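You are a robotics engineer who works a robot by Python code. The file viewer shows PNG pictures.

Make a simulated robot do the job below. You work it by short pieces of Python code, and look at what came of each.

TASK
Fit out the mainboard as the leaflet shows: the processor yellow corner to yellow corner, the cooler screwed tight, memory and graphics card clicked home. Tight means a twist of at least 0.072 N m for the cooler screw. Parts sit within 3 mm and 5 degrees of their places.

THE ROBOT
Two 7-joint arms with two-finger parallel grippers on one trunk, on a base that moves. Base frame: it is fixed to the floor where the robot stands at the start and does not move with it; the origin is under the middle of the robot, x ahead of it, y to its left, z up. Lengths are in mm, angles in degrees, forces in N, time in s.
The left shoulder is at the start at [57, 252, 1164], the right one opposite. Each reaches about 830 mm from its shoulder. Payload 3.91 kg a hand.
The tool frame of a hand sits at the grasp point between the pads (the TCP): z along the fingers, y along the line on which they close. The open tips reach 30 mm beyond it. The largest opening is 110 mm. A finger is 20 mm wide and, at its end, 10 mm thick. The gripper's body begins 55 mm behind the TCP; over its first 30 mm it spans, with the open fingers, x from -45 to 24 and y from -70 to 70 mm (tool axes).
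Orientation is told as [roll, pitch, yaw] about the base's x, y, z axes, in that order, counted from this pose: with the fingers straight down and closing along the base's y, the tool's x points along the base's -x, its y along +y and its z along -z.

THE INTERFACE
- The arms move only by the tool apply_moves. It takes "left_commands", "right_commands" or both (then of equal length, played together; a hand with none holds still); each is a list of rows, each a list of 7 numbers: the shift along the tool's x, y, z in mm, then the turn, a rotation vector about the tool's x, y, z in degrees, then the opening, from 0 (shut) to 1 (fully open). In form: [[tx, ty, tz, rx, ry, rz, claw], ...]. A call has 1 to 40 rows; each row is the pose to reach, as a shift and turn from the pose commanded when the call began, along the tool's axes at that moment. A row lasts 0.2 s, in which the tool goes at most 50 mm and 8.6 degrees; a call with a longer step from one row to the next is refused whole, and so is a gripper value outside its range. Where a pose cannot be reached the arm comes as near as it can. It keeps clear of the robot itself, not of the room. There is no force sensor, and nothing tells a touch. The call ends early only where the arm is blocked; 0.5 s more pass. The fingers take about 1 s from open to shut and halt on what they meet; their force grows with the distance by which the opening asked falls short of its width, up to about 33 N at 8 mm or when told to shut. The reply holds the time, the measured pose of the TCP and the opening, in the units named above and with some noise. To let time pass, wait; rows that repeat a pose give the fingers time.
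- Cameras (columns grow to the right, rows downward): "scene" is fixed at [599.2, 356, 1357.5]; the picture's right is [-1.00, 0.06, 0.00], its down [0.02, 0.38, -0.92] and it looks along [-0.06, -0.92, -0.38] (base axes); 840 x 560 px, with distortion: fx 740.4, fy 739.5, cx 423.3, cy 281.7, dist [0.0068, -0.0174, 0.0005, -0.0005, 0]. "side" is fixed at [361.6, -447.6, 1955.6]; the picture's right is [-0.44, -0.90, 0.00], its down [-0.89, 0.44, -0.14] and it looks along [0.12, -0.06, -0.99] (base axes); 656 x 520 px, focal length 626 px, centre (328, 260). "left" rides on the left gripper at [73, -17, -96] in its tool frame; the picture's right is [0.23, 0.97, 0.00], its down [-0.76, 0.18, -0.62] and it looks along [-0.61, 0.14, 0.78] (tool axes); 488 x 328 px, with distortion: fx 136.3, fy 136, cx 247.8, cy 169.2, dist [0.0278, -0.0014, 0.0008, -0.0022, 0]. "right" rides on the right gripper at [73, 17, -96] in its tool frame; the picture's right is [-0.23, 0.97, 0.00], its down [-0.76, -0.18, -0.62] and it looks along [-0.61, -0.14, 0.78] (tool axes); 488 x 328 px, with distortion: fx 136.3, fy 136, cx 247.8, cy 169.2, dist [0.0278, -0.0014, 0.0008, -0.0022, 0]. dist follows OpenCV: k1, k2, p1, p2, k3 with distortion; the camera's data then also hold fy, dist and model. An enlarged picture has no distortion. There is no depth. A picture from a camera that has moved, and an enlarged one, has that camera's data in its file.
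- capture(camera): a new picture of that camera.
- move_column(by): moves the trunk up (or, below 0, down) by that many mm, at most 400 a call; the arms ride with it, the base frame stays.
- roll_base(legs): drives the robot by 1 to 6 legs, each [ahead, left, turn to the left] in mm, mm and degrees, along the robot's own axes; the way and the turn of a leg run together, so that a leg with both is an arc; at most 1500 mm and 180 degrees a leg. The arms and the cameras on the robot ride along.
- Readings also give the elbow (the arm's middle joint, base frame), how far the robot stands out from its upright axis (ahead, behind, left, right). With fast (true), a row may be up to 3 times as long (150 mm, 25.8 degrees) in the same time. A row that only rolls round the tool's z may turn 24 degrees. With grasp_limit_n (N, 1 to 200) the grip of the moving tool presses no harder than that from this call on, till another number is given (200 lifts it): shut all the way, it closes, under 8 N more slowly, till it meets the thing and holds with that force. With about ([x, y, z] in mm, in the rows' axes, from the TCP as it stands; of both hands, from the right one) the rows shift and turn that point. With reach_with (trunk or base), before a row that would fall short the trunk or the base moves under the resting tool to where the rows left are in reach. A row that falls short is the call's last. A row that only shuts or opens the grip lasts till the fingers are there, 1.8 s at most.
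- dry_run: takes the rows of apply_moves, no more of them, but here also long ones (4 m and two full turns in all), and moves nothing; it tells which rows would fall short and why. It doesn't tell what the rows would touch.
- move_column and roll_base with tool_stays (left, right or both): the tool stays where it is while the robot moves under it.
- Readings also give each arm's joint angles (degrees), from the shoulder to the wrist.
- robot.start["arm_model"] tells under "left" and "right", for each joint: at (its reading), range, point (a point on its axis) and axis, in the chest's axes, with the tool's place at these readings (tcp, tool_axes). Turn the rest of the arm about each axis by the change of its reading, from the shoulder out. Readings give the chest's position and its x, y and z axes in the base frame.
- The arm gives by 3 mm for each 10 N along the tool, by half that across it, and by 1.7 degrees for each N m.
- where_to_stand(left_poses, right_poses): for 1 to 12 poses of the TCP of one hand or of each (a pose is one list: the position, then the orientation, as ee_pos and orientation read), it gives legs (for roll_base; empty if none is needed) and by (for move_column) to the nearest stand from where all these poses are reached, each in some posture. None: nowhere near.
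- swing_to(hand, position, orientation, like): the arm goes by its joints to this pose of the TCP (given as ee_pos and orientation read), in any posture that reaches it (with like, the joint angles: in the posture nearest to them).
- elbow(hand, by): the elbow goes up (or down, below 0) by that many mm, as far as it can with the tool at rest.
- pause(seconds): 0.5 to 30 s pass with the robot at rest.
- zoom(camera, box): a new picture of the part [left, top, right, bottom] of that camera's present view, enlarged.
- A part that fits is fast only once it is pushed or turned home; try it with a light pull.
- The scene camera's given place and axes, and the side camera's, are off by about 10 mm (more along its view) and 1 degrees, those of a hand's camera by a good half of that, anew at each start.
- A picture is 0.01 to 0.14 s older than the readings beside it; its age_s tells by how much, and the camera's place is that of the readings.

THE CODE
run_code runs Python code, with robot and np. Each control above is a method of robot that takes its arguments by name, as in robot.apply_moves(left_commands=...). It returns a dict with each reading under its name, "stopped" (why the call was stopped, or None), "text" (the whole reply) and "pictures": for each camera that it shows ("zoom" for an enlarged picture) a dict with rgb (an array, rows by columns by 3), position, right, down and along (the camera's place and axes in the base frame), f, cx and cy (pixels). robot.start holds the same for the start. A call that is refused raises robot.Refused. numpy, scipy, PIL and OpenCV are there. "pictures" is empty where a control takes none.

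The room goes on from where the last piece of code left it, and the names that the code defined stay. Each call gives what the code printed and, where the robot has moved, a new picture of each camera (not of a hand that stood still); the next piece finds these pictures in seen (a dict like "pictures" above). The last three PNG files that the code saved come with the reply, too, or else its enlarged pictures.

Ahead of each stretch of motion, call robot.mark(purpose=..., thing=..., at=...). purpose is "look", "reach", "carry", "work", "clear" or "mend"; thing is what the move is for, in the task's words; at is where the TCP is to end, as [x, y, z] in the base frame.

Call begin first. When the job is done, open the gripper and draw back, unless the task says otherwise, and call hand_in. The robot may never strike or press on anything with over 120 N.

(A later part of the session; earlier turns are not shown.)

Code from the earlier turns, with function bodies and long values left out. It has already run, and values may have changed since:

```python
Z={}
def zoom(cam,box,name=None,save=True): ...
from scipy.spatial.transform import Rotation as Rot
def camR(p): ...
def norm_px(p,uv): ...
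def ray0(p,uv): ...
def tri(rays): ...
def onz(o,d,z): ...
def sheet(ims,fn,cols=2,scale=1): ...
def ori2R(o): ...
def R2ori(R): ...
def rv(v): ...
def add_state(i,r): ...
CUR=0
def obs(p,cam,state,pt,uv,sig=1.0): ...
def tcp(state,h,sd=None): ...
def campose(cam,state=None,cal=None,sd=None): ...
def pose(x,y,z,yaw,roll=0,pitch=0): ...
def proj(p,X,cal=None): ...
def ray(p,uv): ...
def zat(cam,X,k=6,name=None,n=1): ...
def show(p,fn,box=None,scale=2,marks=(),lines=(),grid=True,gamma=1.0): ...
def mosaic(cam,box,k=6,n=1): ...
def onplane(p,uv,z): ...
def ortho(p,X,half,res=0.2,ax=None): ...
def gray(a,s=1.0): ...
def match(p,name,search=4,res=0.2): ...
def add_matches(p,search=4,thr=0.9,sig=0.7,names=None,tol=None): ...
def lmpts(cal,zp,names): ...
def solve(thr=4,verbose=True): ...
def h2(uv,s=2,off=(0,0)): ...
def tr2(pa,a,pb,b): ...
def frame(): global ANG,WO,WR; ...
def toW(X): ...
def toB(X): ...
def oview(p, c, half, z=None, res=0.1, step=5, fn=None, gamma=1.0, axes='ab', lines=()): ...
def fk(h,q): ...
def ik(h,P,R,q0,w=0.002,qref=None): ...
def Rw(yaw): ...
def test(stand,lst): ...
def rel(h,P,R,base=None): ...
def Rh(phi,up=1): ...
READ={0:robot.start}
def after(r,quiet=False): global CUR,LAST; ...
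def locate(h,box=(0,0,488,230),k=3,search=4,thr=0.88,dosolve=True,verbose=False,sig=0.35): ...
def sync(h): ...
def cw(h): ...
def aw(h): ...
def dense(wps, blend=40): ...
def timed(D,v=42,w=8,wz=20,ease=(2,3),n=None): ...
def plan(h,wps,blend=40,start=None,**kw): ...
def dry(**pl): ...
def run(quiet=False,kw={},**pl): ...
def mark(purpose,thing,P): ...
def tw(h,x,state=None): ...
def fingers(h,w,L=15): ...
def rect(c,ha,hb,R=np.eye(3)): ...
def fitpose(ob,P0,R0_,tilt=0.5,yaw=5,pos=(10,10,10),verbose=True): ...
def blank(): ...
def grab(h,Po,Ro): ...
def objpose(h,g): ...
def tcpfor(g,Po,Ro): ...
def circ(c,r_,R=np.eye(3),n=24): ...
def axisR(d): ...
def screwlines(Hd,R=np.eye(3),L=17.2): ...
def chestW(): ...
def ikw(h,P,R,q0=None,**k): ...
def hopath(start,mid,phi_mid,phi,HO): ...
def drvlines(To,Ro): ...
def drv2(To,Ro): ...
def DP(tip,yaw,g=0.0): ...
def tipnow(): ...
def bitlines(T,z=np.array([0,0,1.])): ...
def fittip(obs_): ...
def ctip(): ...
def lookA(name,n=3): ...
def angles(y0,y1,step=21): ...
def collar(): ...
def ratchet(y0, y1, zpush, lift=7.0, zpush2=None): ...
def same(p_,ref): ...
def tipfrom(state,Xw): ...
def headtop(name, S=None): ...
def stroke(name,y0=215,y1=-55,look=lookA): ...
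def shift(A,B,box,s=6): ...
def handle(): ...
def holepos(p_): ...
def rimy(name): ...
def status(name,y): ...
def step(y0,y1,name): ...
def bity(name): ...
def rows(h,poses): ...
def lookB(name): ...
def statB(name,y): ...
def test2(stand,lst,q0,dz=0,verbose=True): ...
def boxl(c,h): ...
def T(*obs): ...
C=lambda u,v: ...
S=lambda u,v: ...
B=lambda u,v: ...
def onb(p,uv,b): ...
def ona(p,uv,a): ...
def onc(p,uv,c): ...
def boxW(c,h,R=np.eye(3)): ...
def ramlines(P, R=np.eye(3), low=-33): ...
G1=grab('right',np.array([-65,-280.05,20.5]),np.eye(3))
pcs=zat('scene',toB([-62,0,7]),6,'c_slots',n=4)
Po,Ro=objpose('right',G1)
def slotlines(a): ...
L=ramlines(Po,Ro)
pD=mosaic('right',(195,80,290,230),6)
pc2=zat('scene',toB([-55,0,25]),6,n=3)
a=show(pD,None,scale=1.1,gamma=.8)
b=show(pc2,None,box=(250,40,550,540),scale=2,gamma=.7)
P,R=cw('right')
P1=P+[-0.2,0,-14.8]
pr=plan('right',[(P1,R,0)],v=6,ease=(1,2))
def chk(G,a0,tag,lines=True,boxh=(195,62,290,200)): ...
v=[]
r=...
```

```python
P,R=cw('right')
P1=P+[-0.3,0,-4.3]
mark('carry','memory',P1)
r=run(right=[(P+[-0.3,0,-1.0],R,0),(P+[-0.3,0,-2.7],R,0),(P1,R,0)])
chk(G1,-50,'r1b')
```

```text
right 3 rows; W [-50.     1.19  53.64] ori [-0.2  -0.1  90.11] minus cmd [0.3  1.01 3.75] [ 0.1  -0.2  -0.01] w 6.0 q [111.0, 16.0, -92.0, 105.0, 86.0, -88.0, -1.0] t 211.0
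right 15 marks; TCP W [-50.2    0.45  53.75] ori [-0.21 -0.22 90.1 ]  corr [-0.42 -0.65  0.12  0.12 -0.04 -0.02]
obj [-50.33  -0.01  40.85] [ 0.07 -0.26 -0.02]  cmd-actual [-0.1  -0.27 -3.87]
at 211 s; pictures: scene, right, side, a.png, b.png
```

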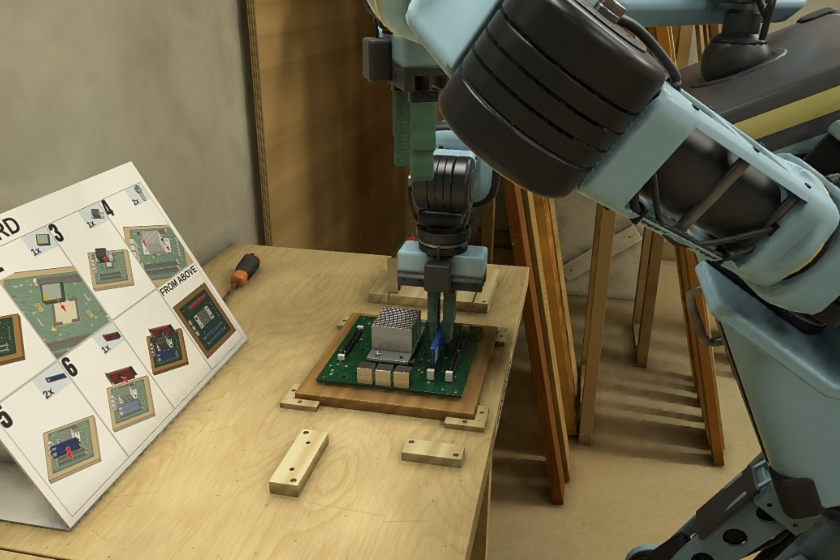

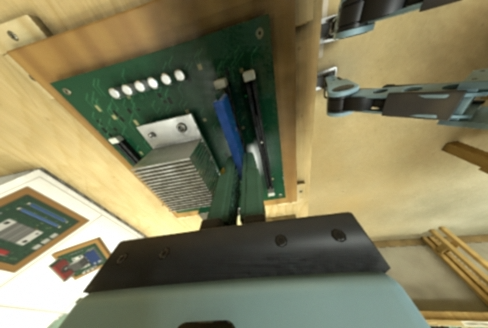

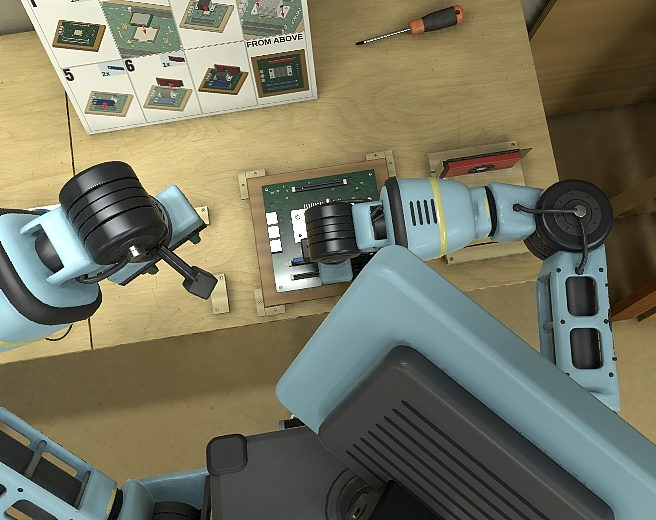

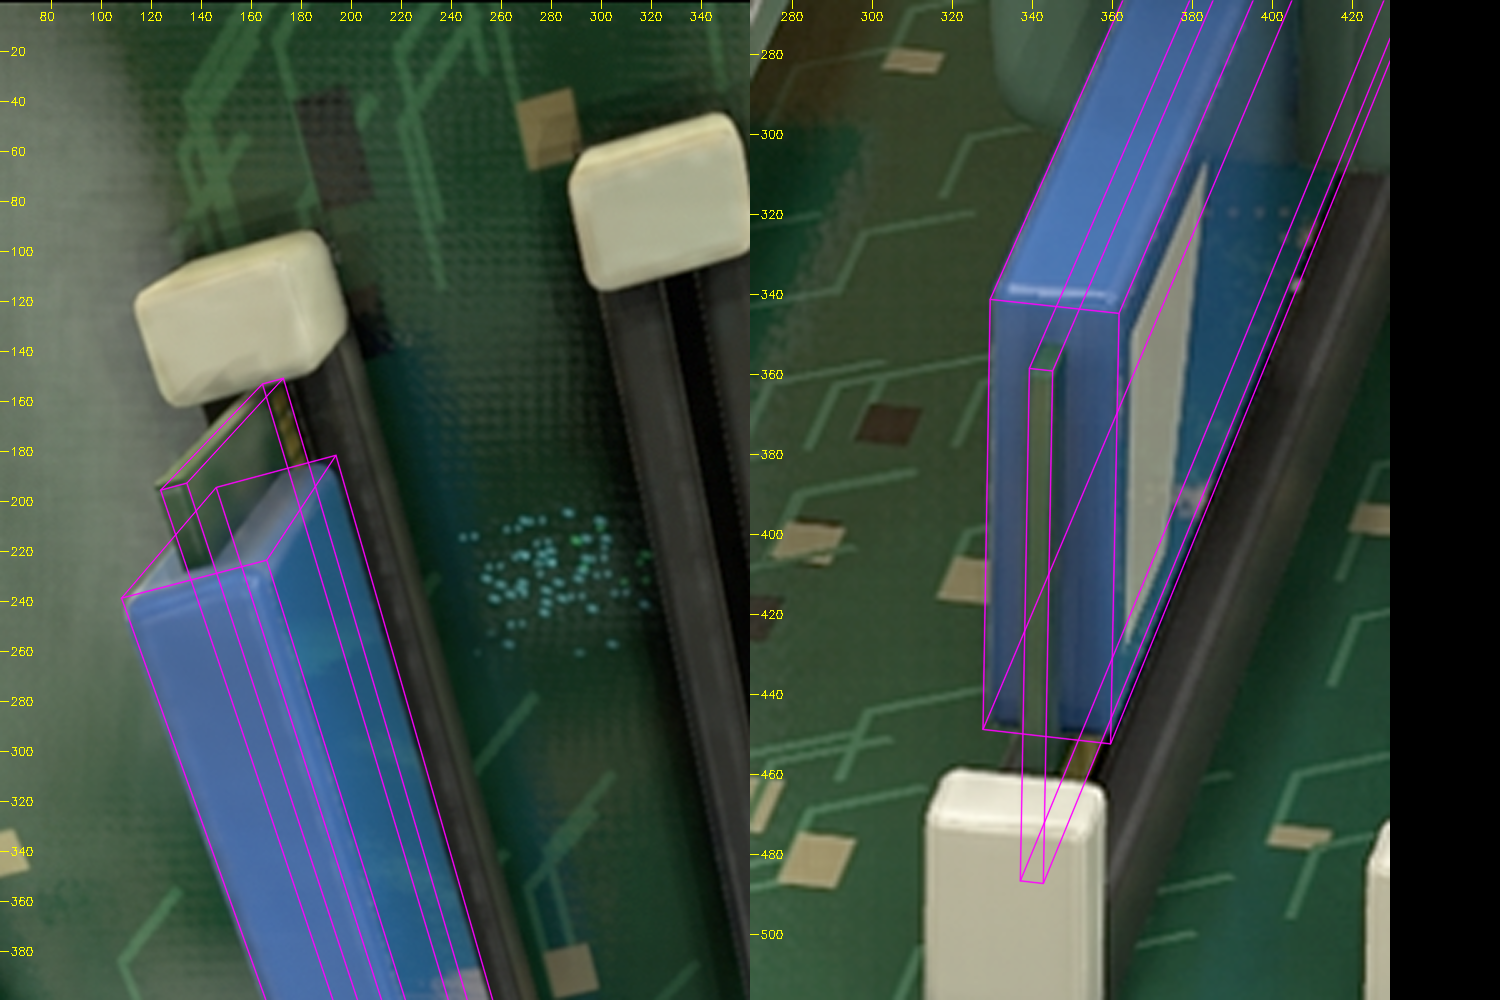

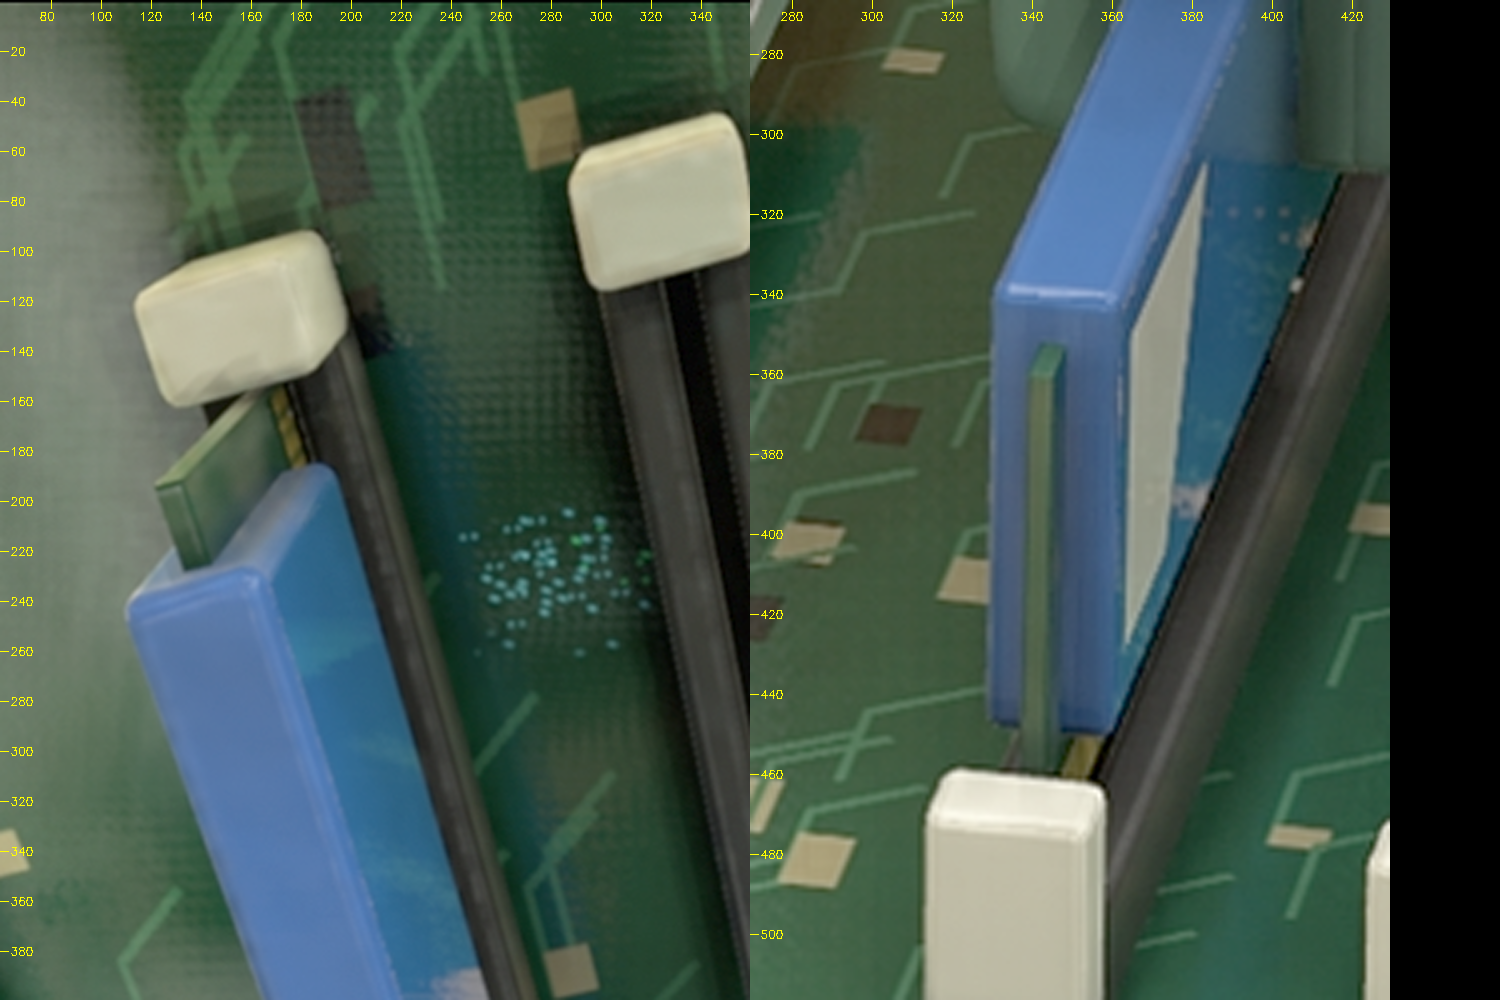

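```python
P,R=cw('right')
P1=P+[0.25,0,-4.0]
mark('work','memory',P1)
r=run(right=[(P+[0.25,0,-0.5],R,0),(P+[0.25,0,-2.2],R,0),(P1,R,0)])
chk(G1,-50,'r1c')
```

```text
right 3 rows; W [-51.28   0.26  51.74] ori [-0.4  -0.3  90.12] minus cmd [-1.23  0.08  5.85] [ 0.3  -0.4  -0.01] w 6.0 q [111.0, 16.0, -92.0, 105.0, 86.0, -88.0, -1.0] t 211.9
right 15 marks; TCP W [-50.47   0.41  52.42] ori [-0.29 -0.29 90.09]  corr [ 0.81 -0.11  0.64  0.02  0.1  -0.02]
obj [-50.58  -0.04  39.51] [ 0.14 -0.35 -0.03]  cmd-actual [ 0.42 -0.23 -6.49]
at 212 s; pictures: scene, side, a.png, b.png
```

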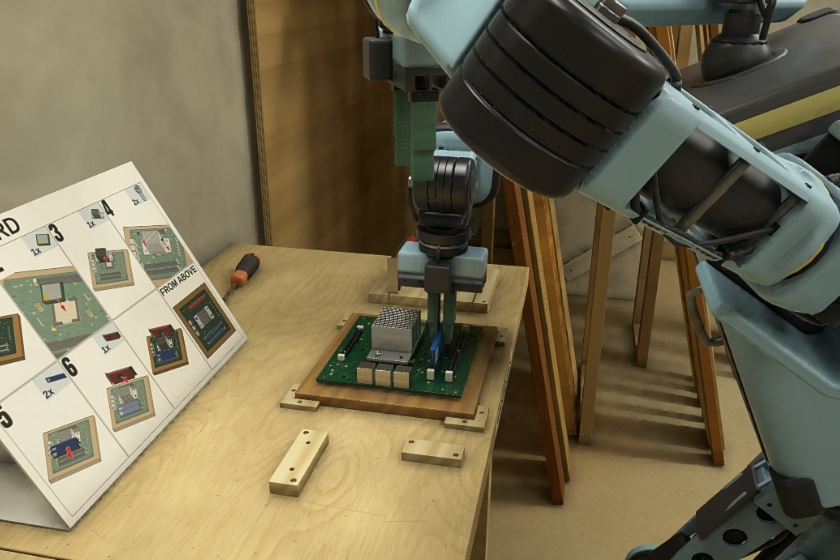

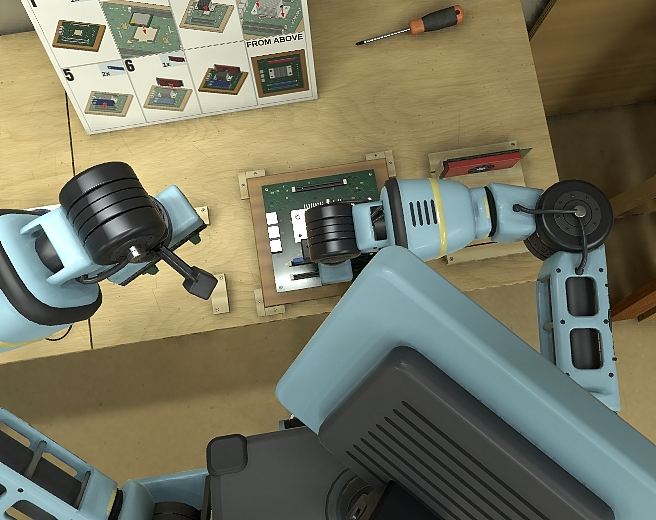

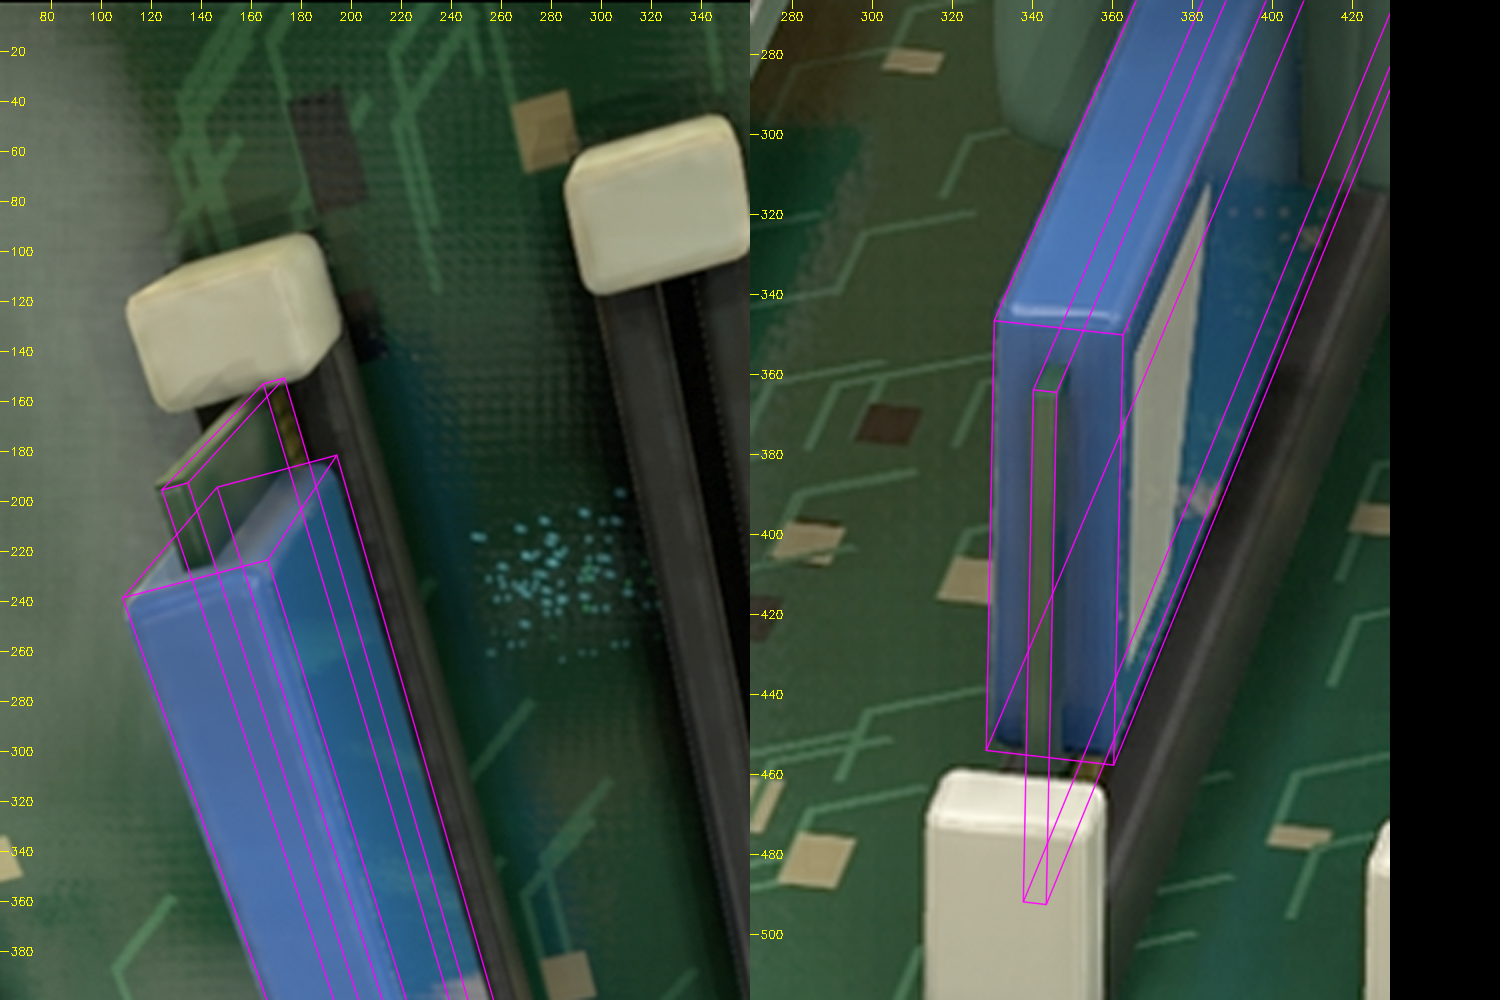

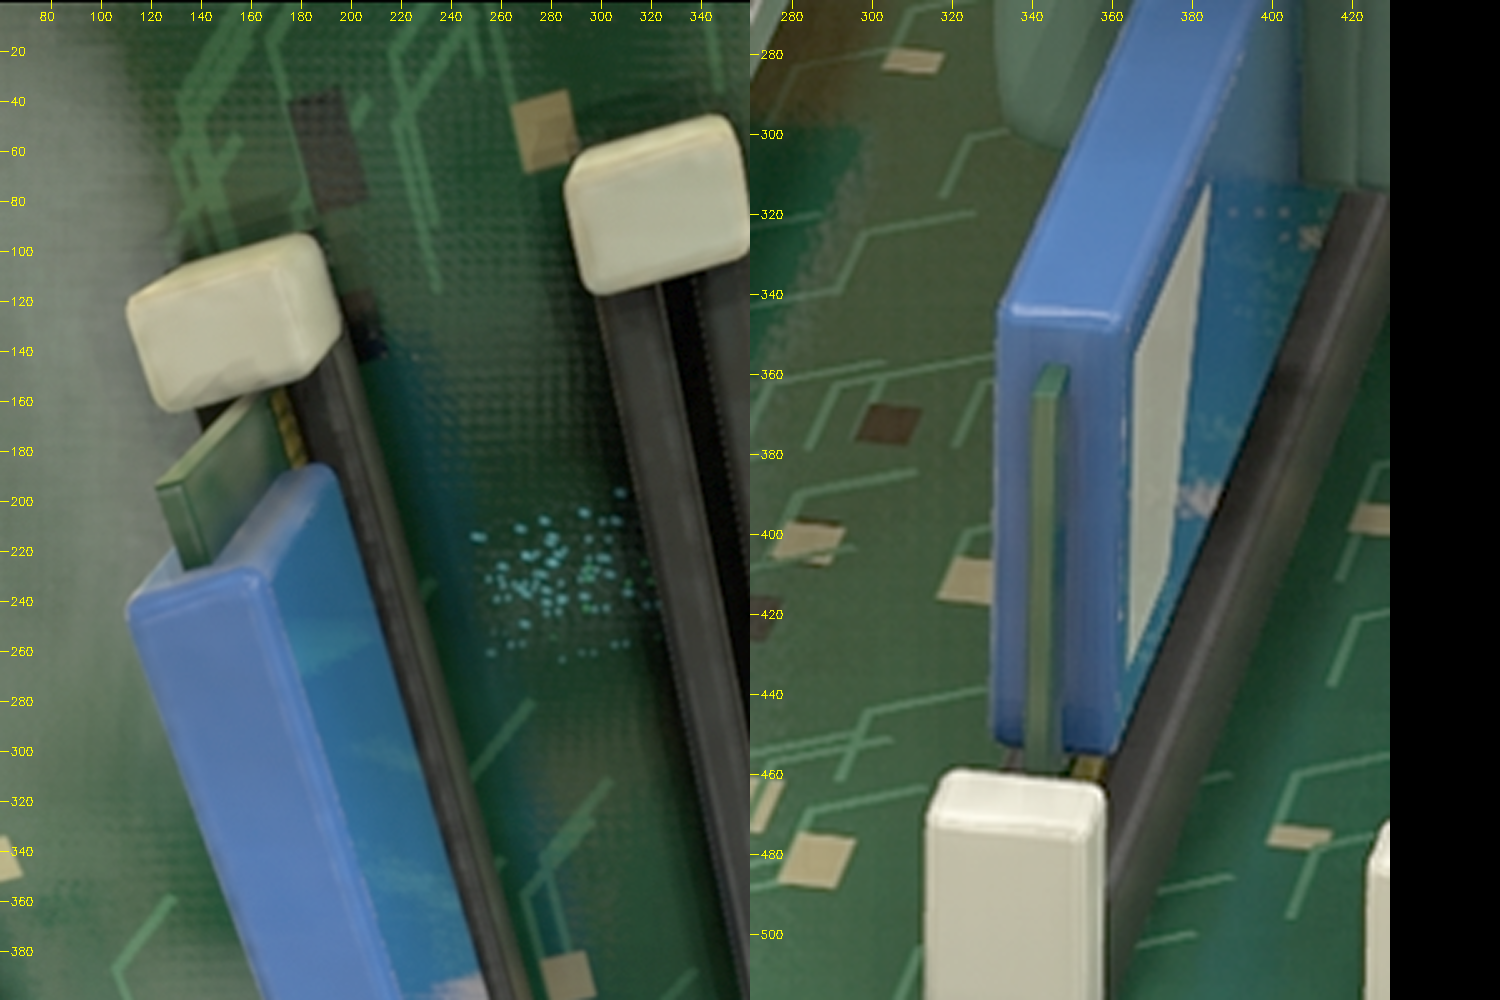

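```python
pH=Z['ram1_h']; p1=Z['r1c']
ims=[show(pcs,None,box=(390,105,450,185),scale=8,gamma=.5),show(pcs,None,box=(490,115,550,195),scale=8,gamma=.5),show(p1,None,box=(280,80,380,200),scale=5,gamma=.45)]
sheet(ims,'a.png',cols=3)
im=[oview(pcs,(-62,b,7),(6,20),res=.04,step=2,gamma=.5) for b in(-55,45)]+[oview(p1,(-62,-58,7),(9,20),res=.04,step=2,gamma=.45),oview(Z['r1a'],(-62,-58,7),(9,20),res=.04,step=2,gamma=.45)]
sheet(im,'b.png',cols=4)
```

```text
at 212 s; pictures: a.png, b.png
```

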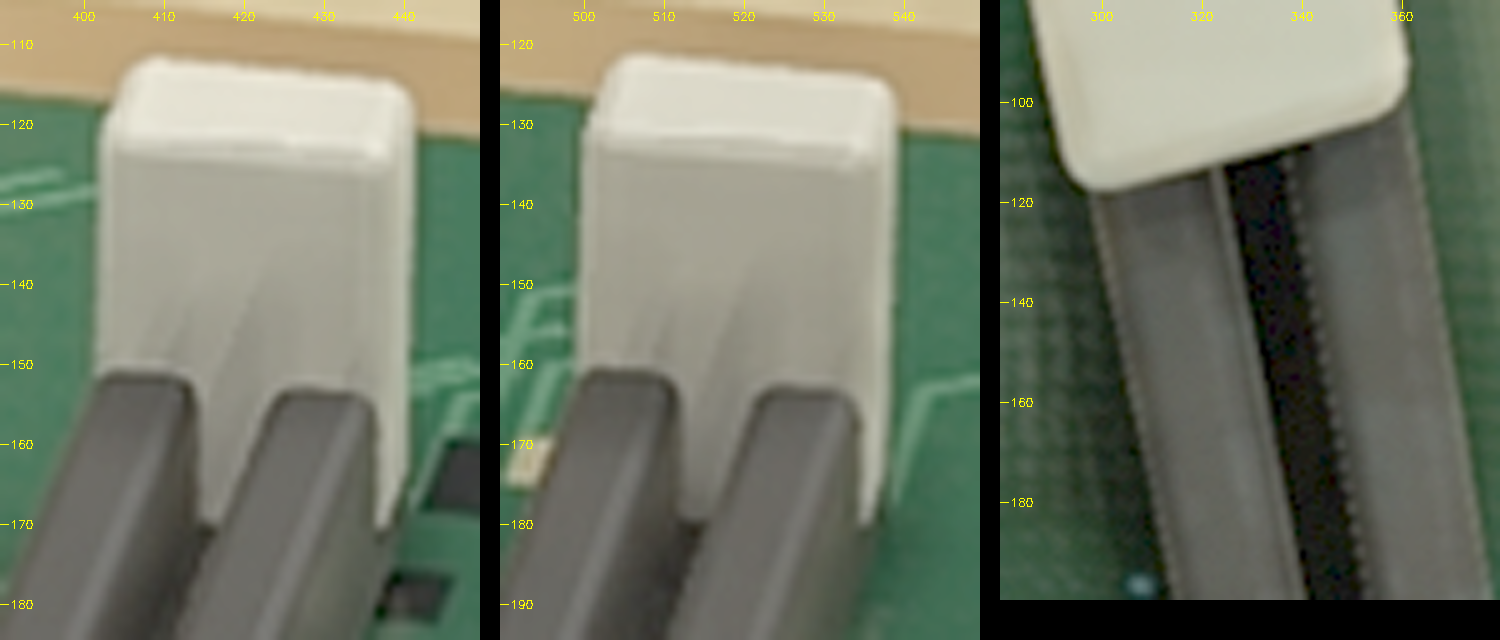

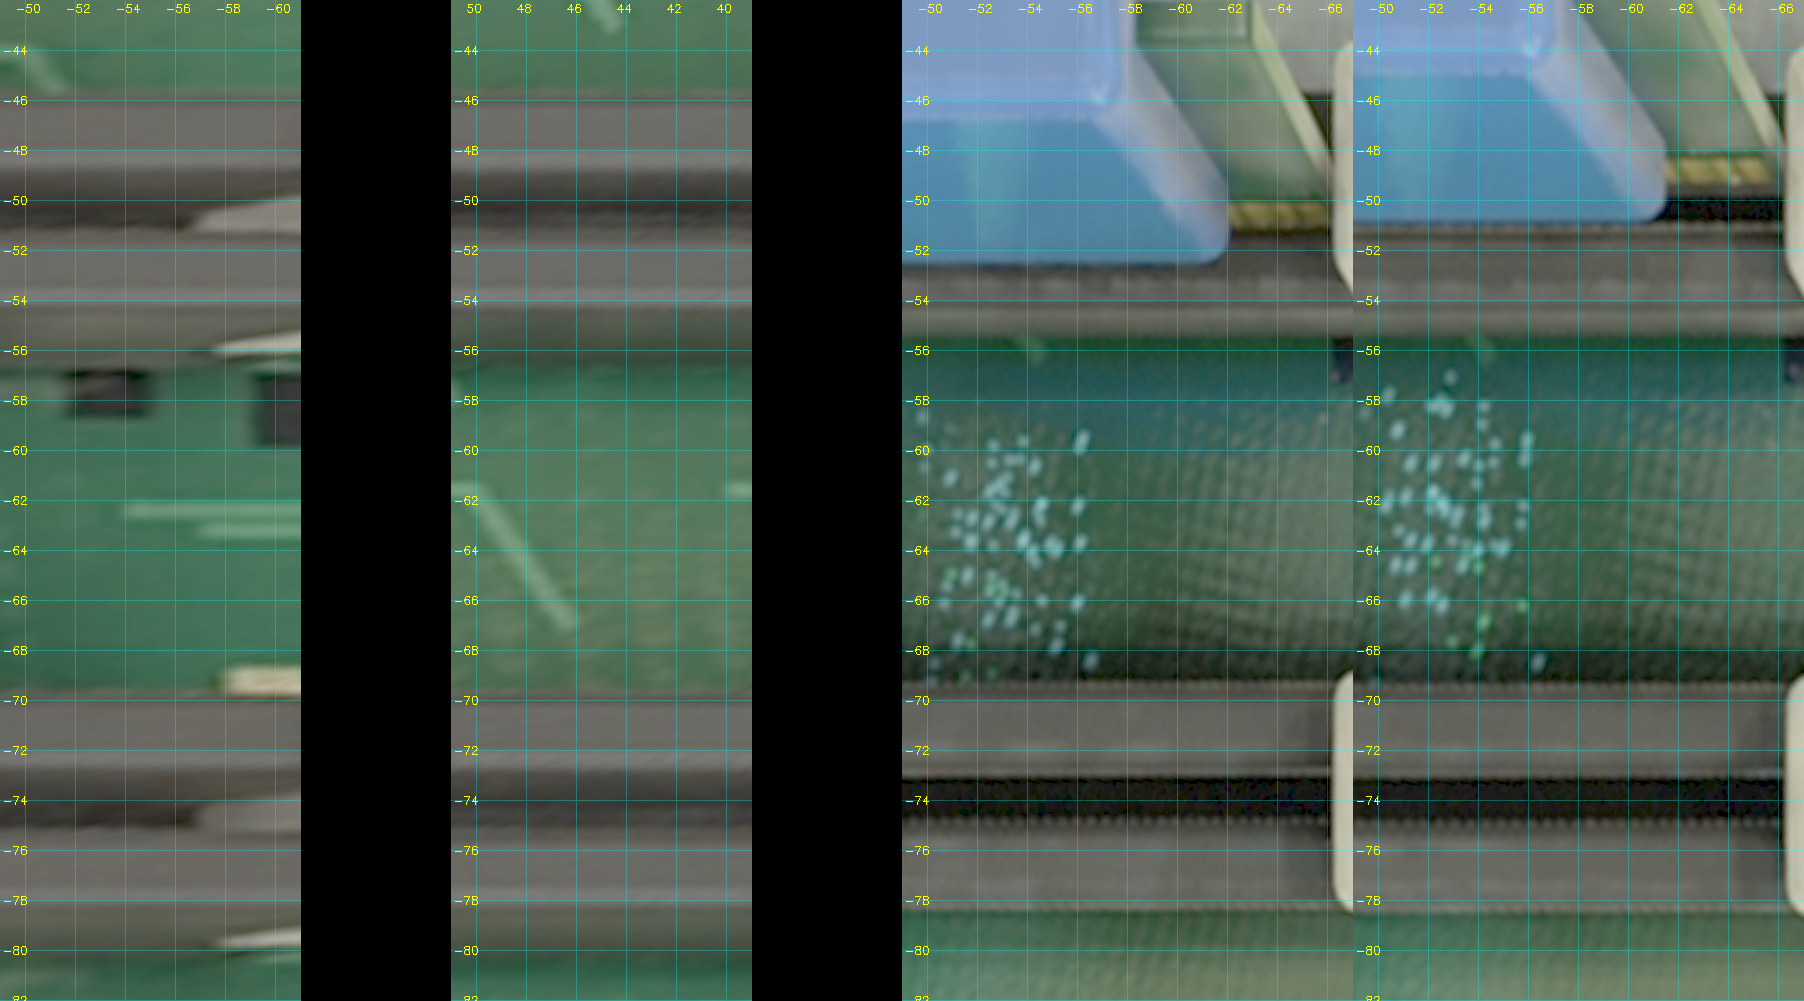

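```python
P,R=cw('right')
P1=P+[0.55,0,-0.5]
mark('work','memory',P1)
r=run(right=[(P+[0.3,0,2.5],R,0),(P+[0.55,0,2.5],R,0),(P+[0.55,0,1.0],R,0),(P1,R,0)])
chk(G1,-50,'r1d')
```

```text
right 4 rows; W [-51.05   0.23  51.57] ori [-0.2  -0.4  90.02] minus cmd [-1.56  0.05  6.15] [ 0.4  -0.2  -0.11] w 6.0 q [111.0, 16.0, -92.0, 105.0, 86.0, -88.0, -1.0] t 212.8
right 15 marks; TCP W [-50.39   0.39  52.28] ori [-0.12 -0.3  90.09]  corr [ 0.67 -0.05  0.67 -0.07  0.1   0.07]
obj [-50.54  -0.05  39.38] [ 0.15 -0.18 -0.04]  cmd-actual [ 0.9  -0.2  -6.82]
at 213 s; pictures: scene, side, a.png, b.png
```

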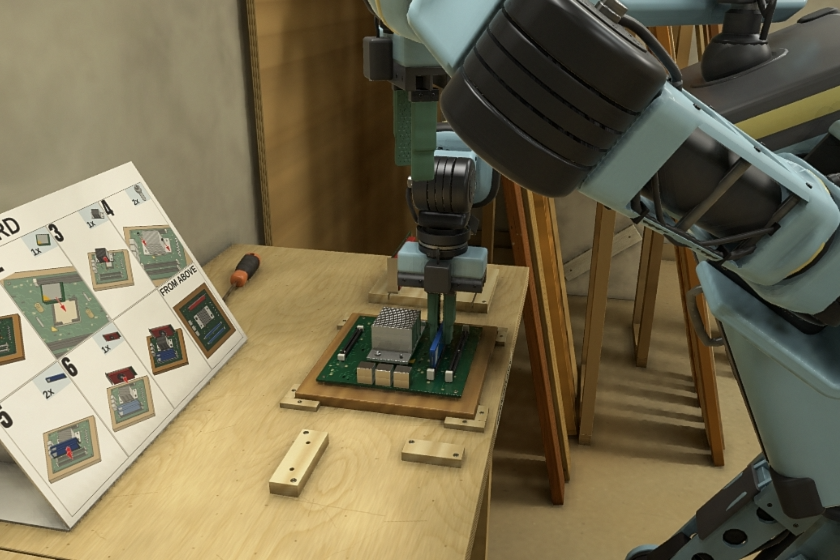

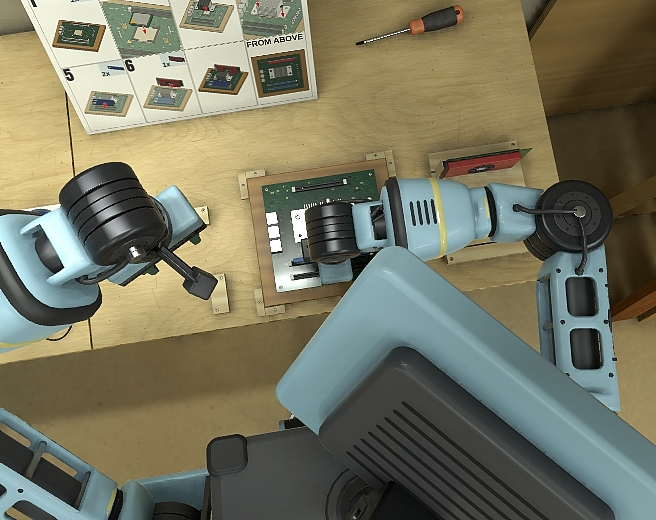

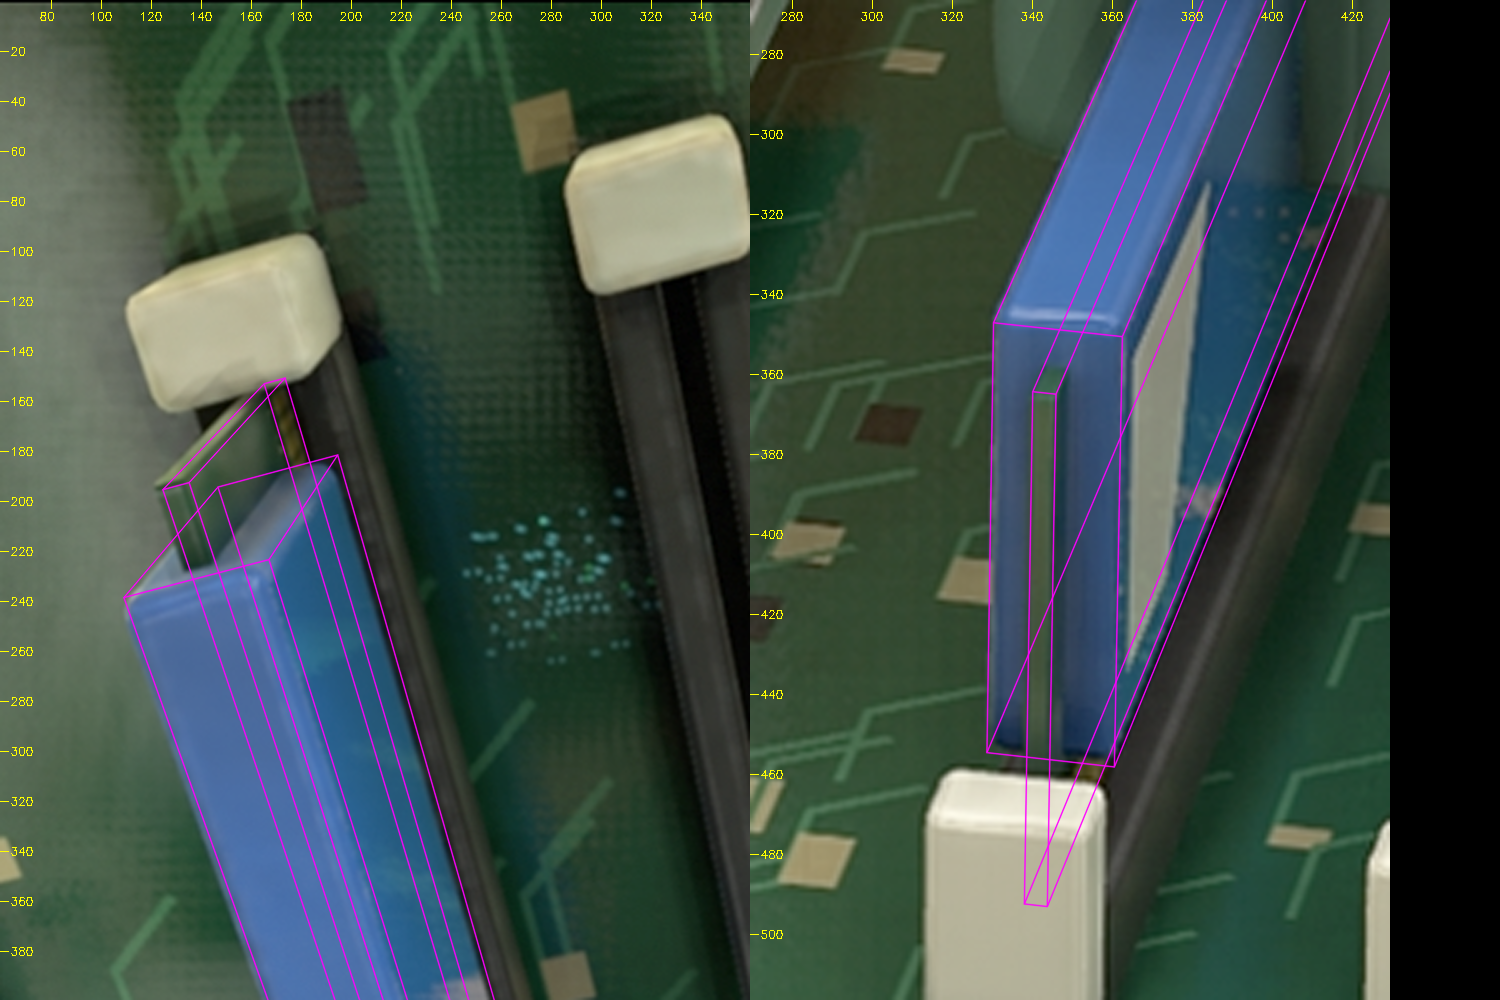

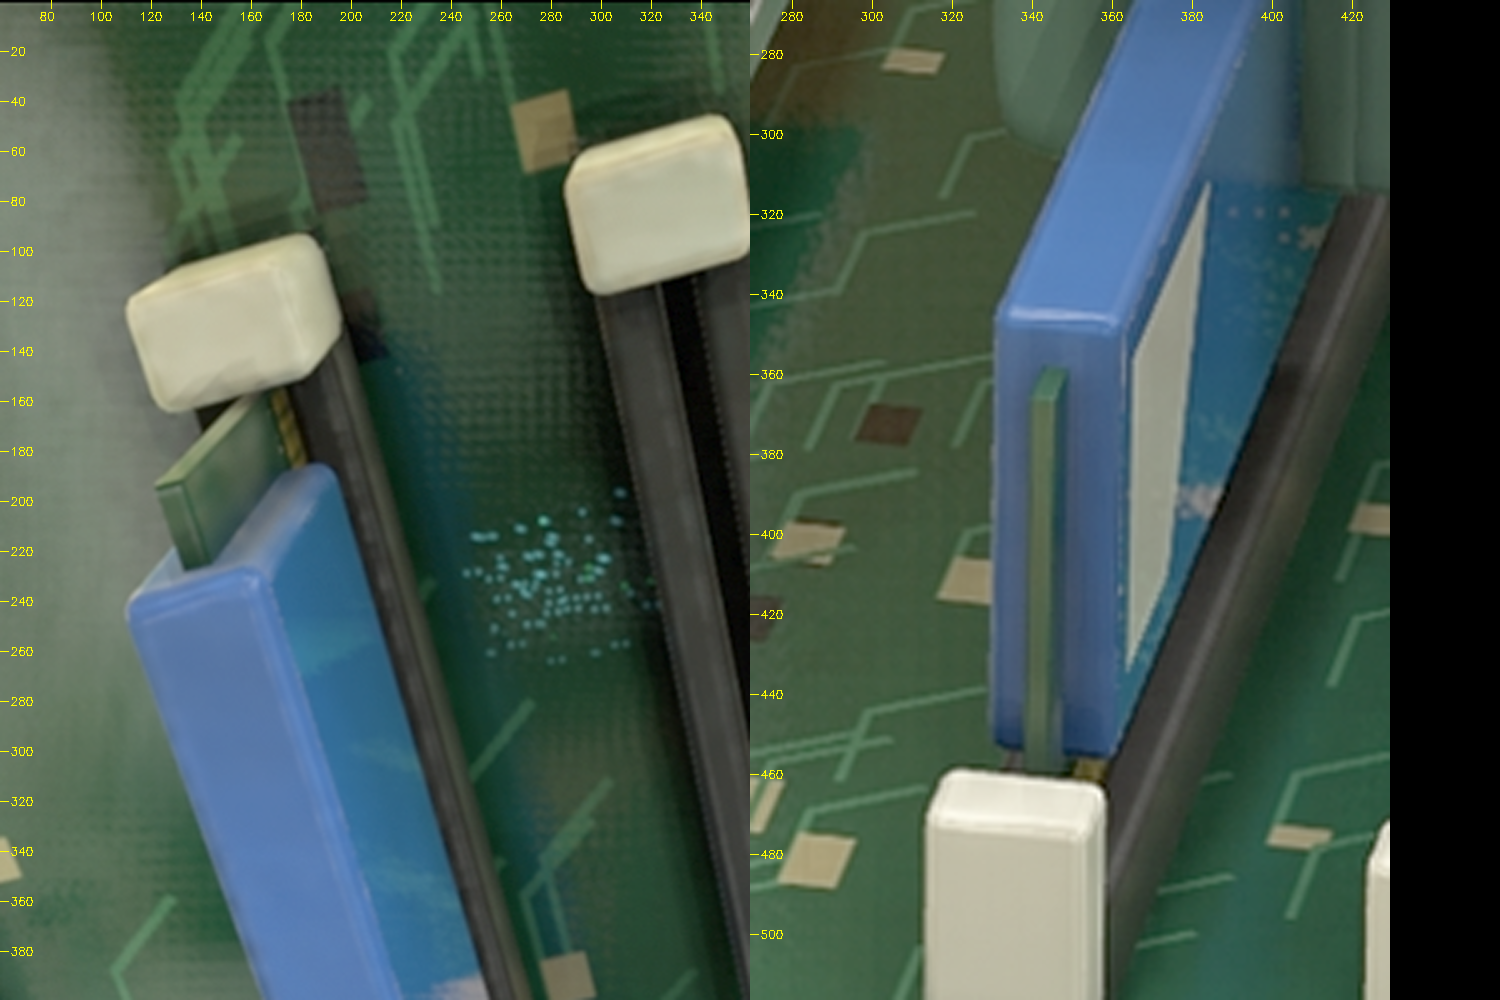

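```python
P,R=cw('right'); print(P)
P1=np.array([-50.0,P[1],54.0])
mark('mend','memory',P1)
r=run(right=[(P+[-0.1,0,4],R,0),(P1+[0,0,-1],R,0),(P1,R,0)])
chk(G1,-50,'r1e')
```

```text
[-49.49   0.18  45.46]
right 3 rows; W [-50.95   0.26  51.51] ori [-0.   -0.3  89.92] minus cmd [-0.95  0.08 -2.49] [ 0.3   0.   -0.21] w 6.0 q [112.0, 16.0, -92.0, 105.0, 86.0, -87.0, -1.0] t 213.5
right 15 marks; TCP W [-50.34   0.39  52.1 ] ori [-0.   -0.29 90.08]  corr [ 0.62 -0.06  0.56 -0.01 -0.    0.16]
obj [-50.51  -0.05  39.2 ] [ 0.14 -0.06 -0.04]  cmd-actual [ 0.34 -0.21  1.93]
at 214 s; pictures: scene, side, a.png, b.png
```

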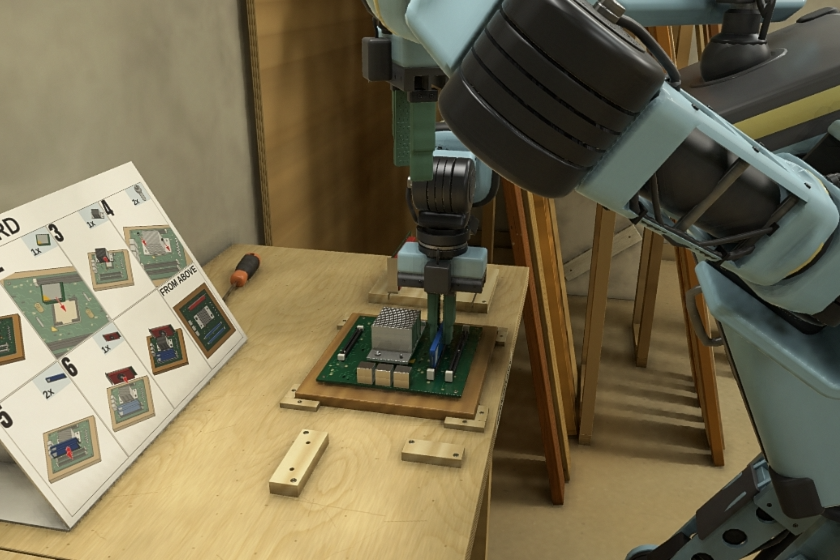

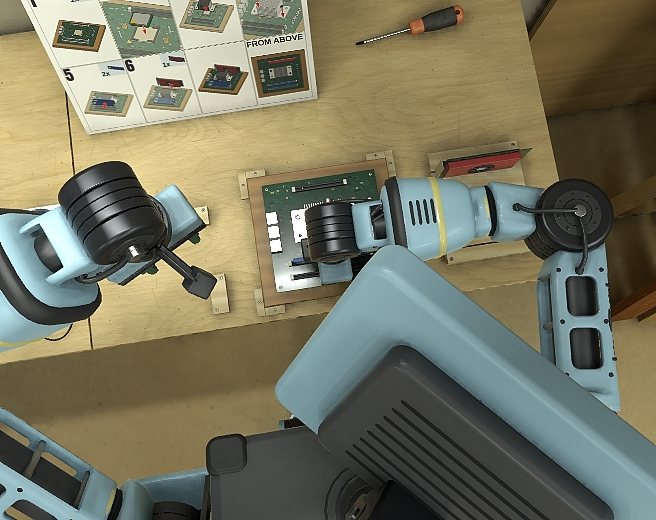

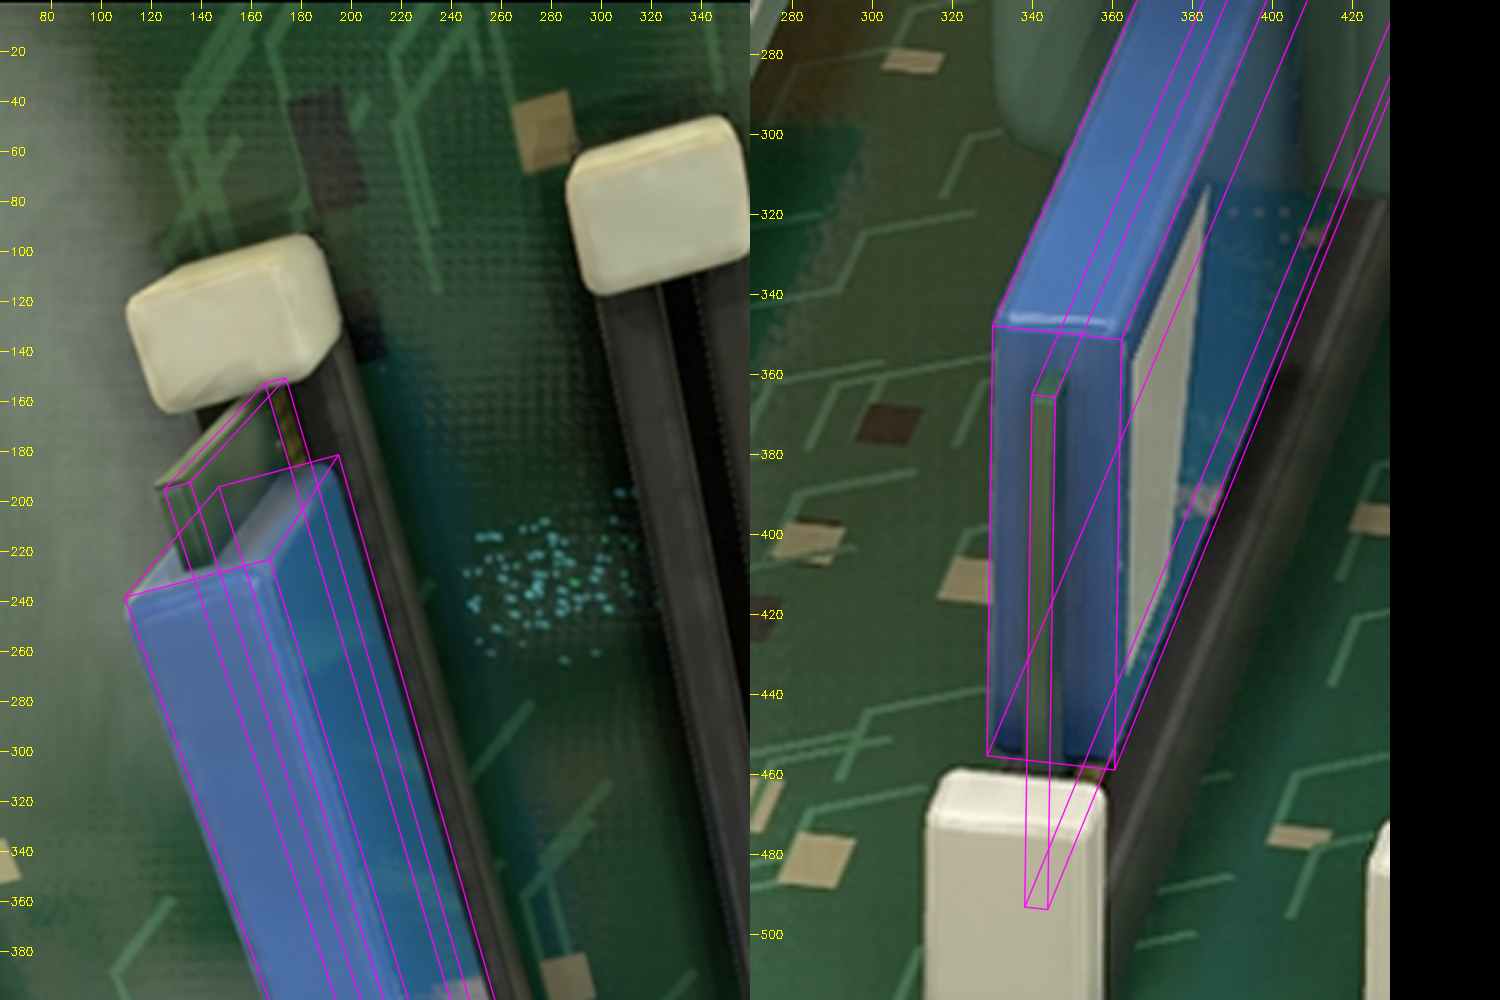

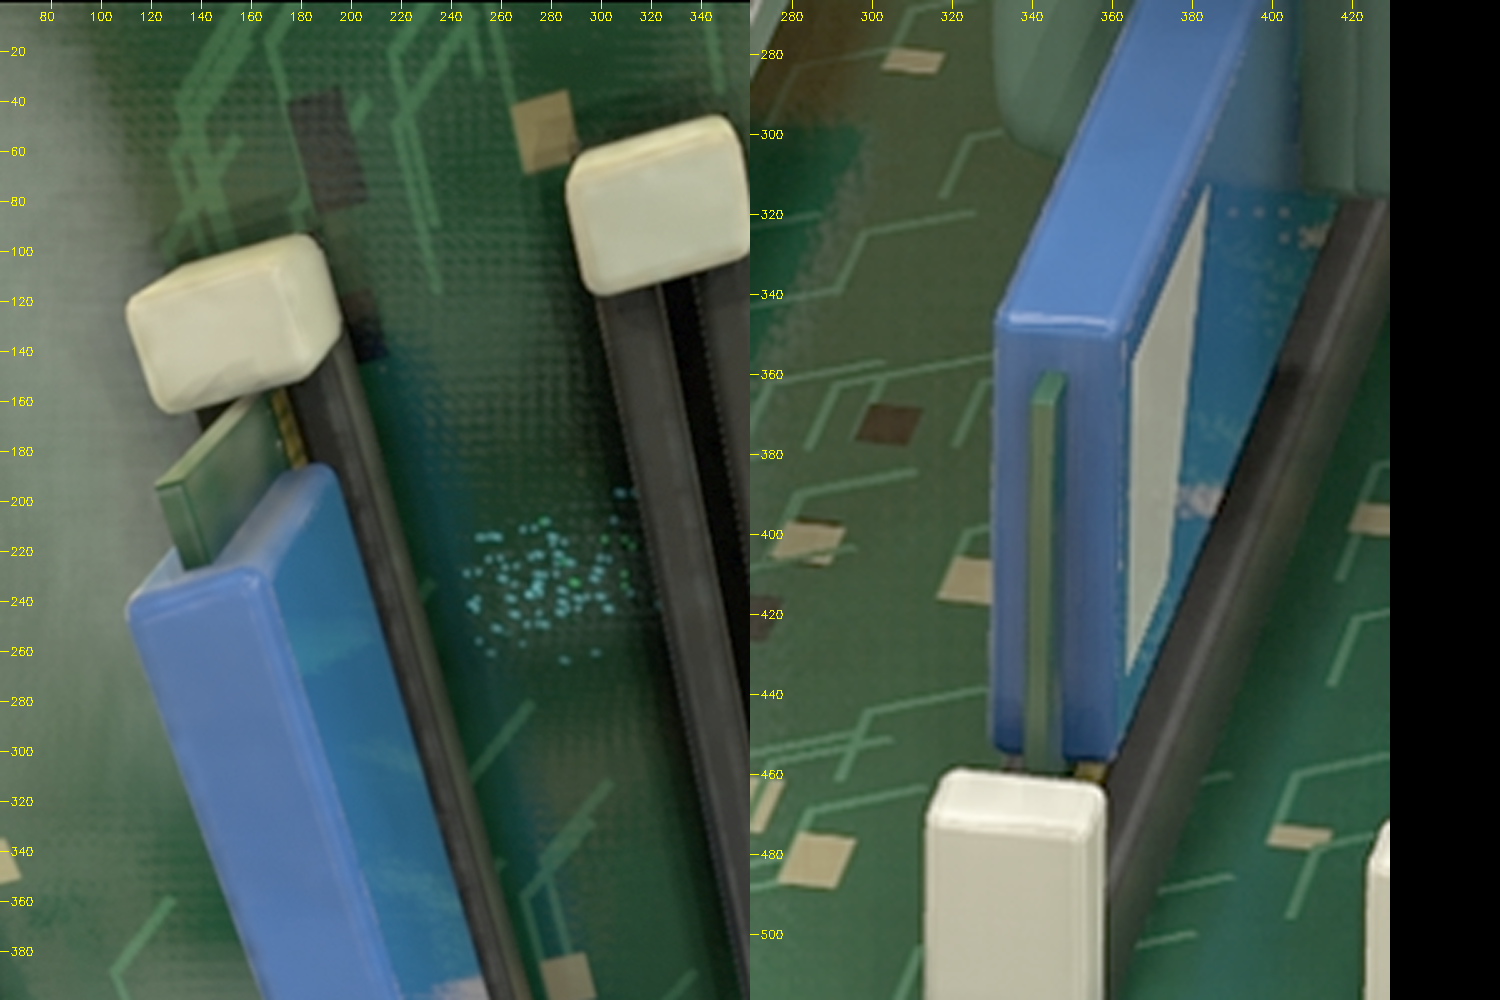

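```python
P,R=cw('right')
P1=np.array([-49.7,P[1],40.5])
mark('work','memory',[-50,0.4,48])
r=run(right=[(np.array([-49.8,P[1],c]),R,0) for c in (50,46,43)]+[(P1,R,0)]*2)
chk(G1,-50,'r1f')
```

```text
right 5 rows; W [-49.63  -0.58  47.84] ori [-0.2  -0.2  90.02] minus cmd [ 0.07 -0.76  7.34] [ 0.2  -0.2  -0.11] w 6.0 q [111.0, 16.0, -92.0, 104.0, 86.0, -87.0, -1.0] t 214.6
right 15 marks; TCP W [-50.17   0.43  48.06] ori [-0.11 -0.22 90.08]  corr [-0.2   1.12  0.21  0.05  0.08  0.06]
obj [-50.32  -0.03  35.16] [ 0.07 -0.17 -0.04]  cmd-actual [ 0.46 -0.24 -7.55]
at 215 s; pictures: scene, right, side, a.png, b.png
```

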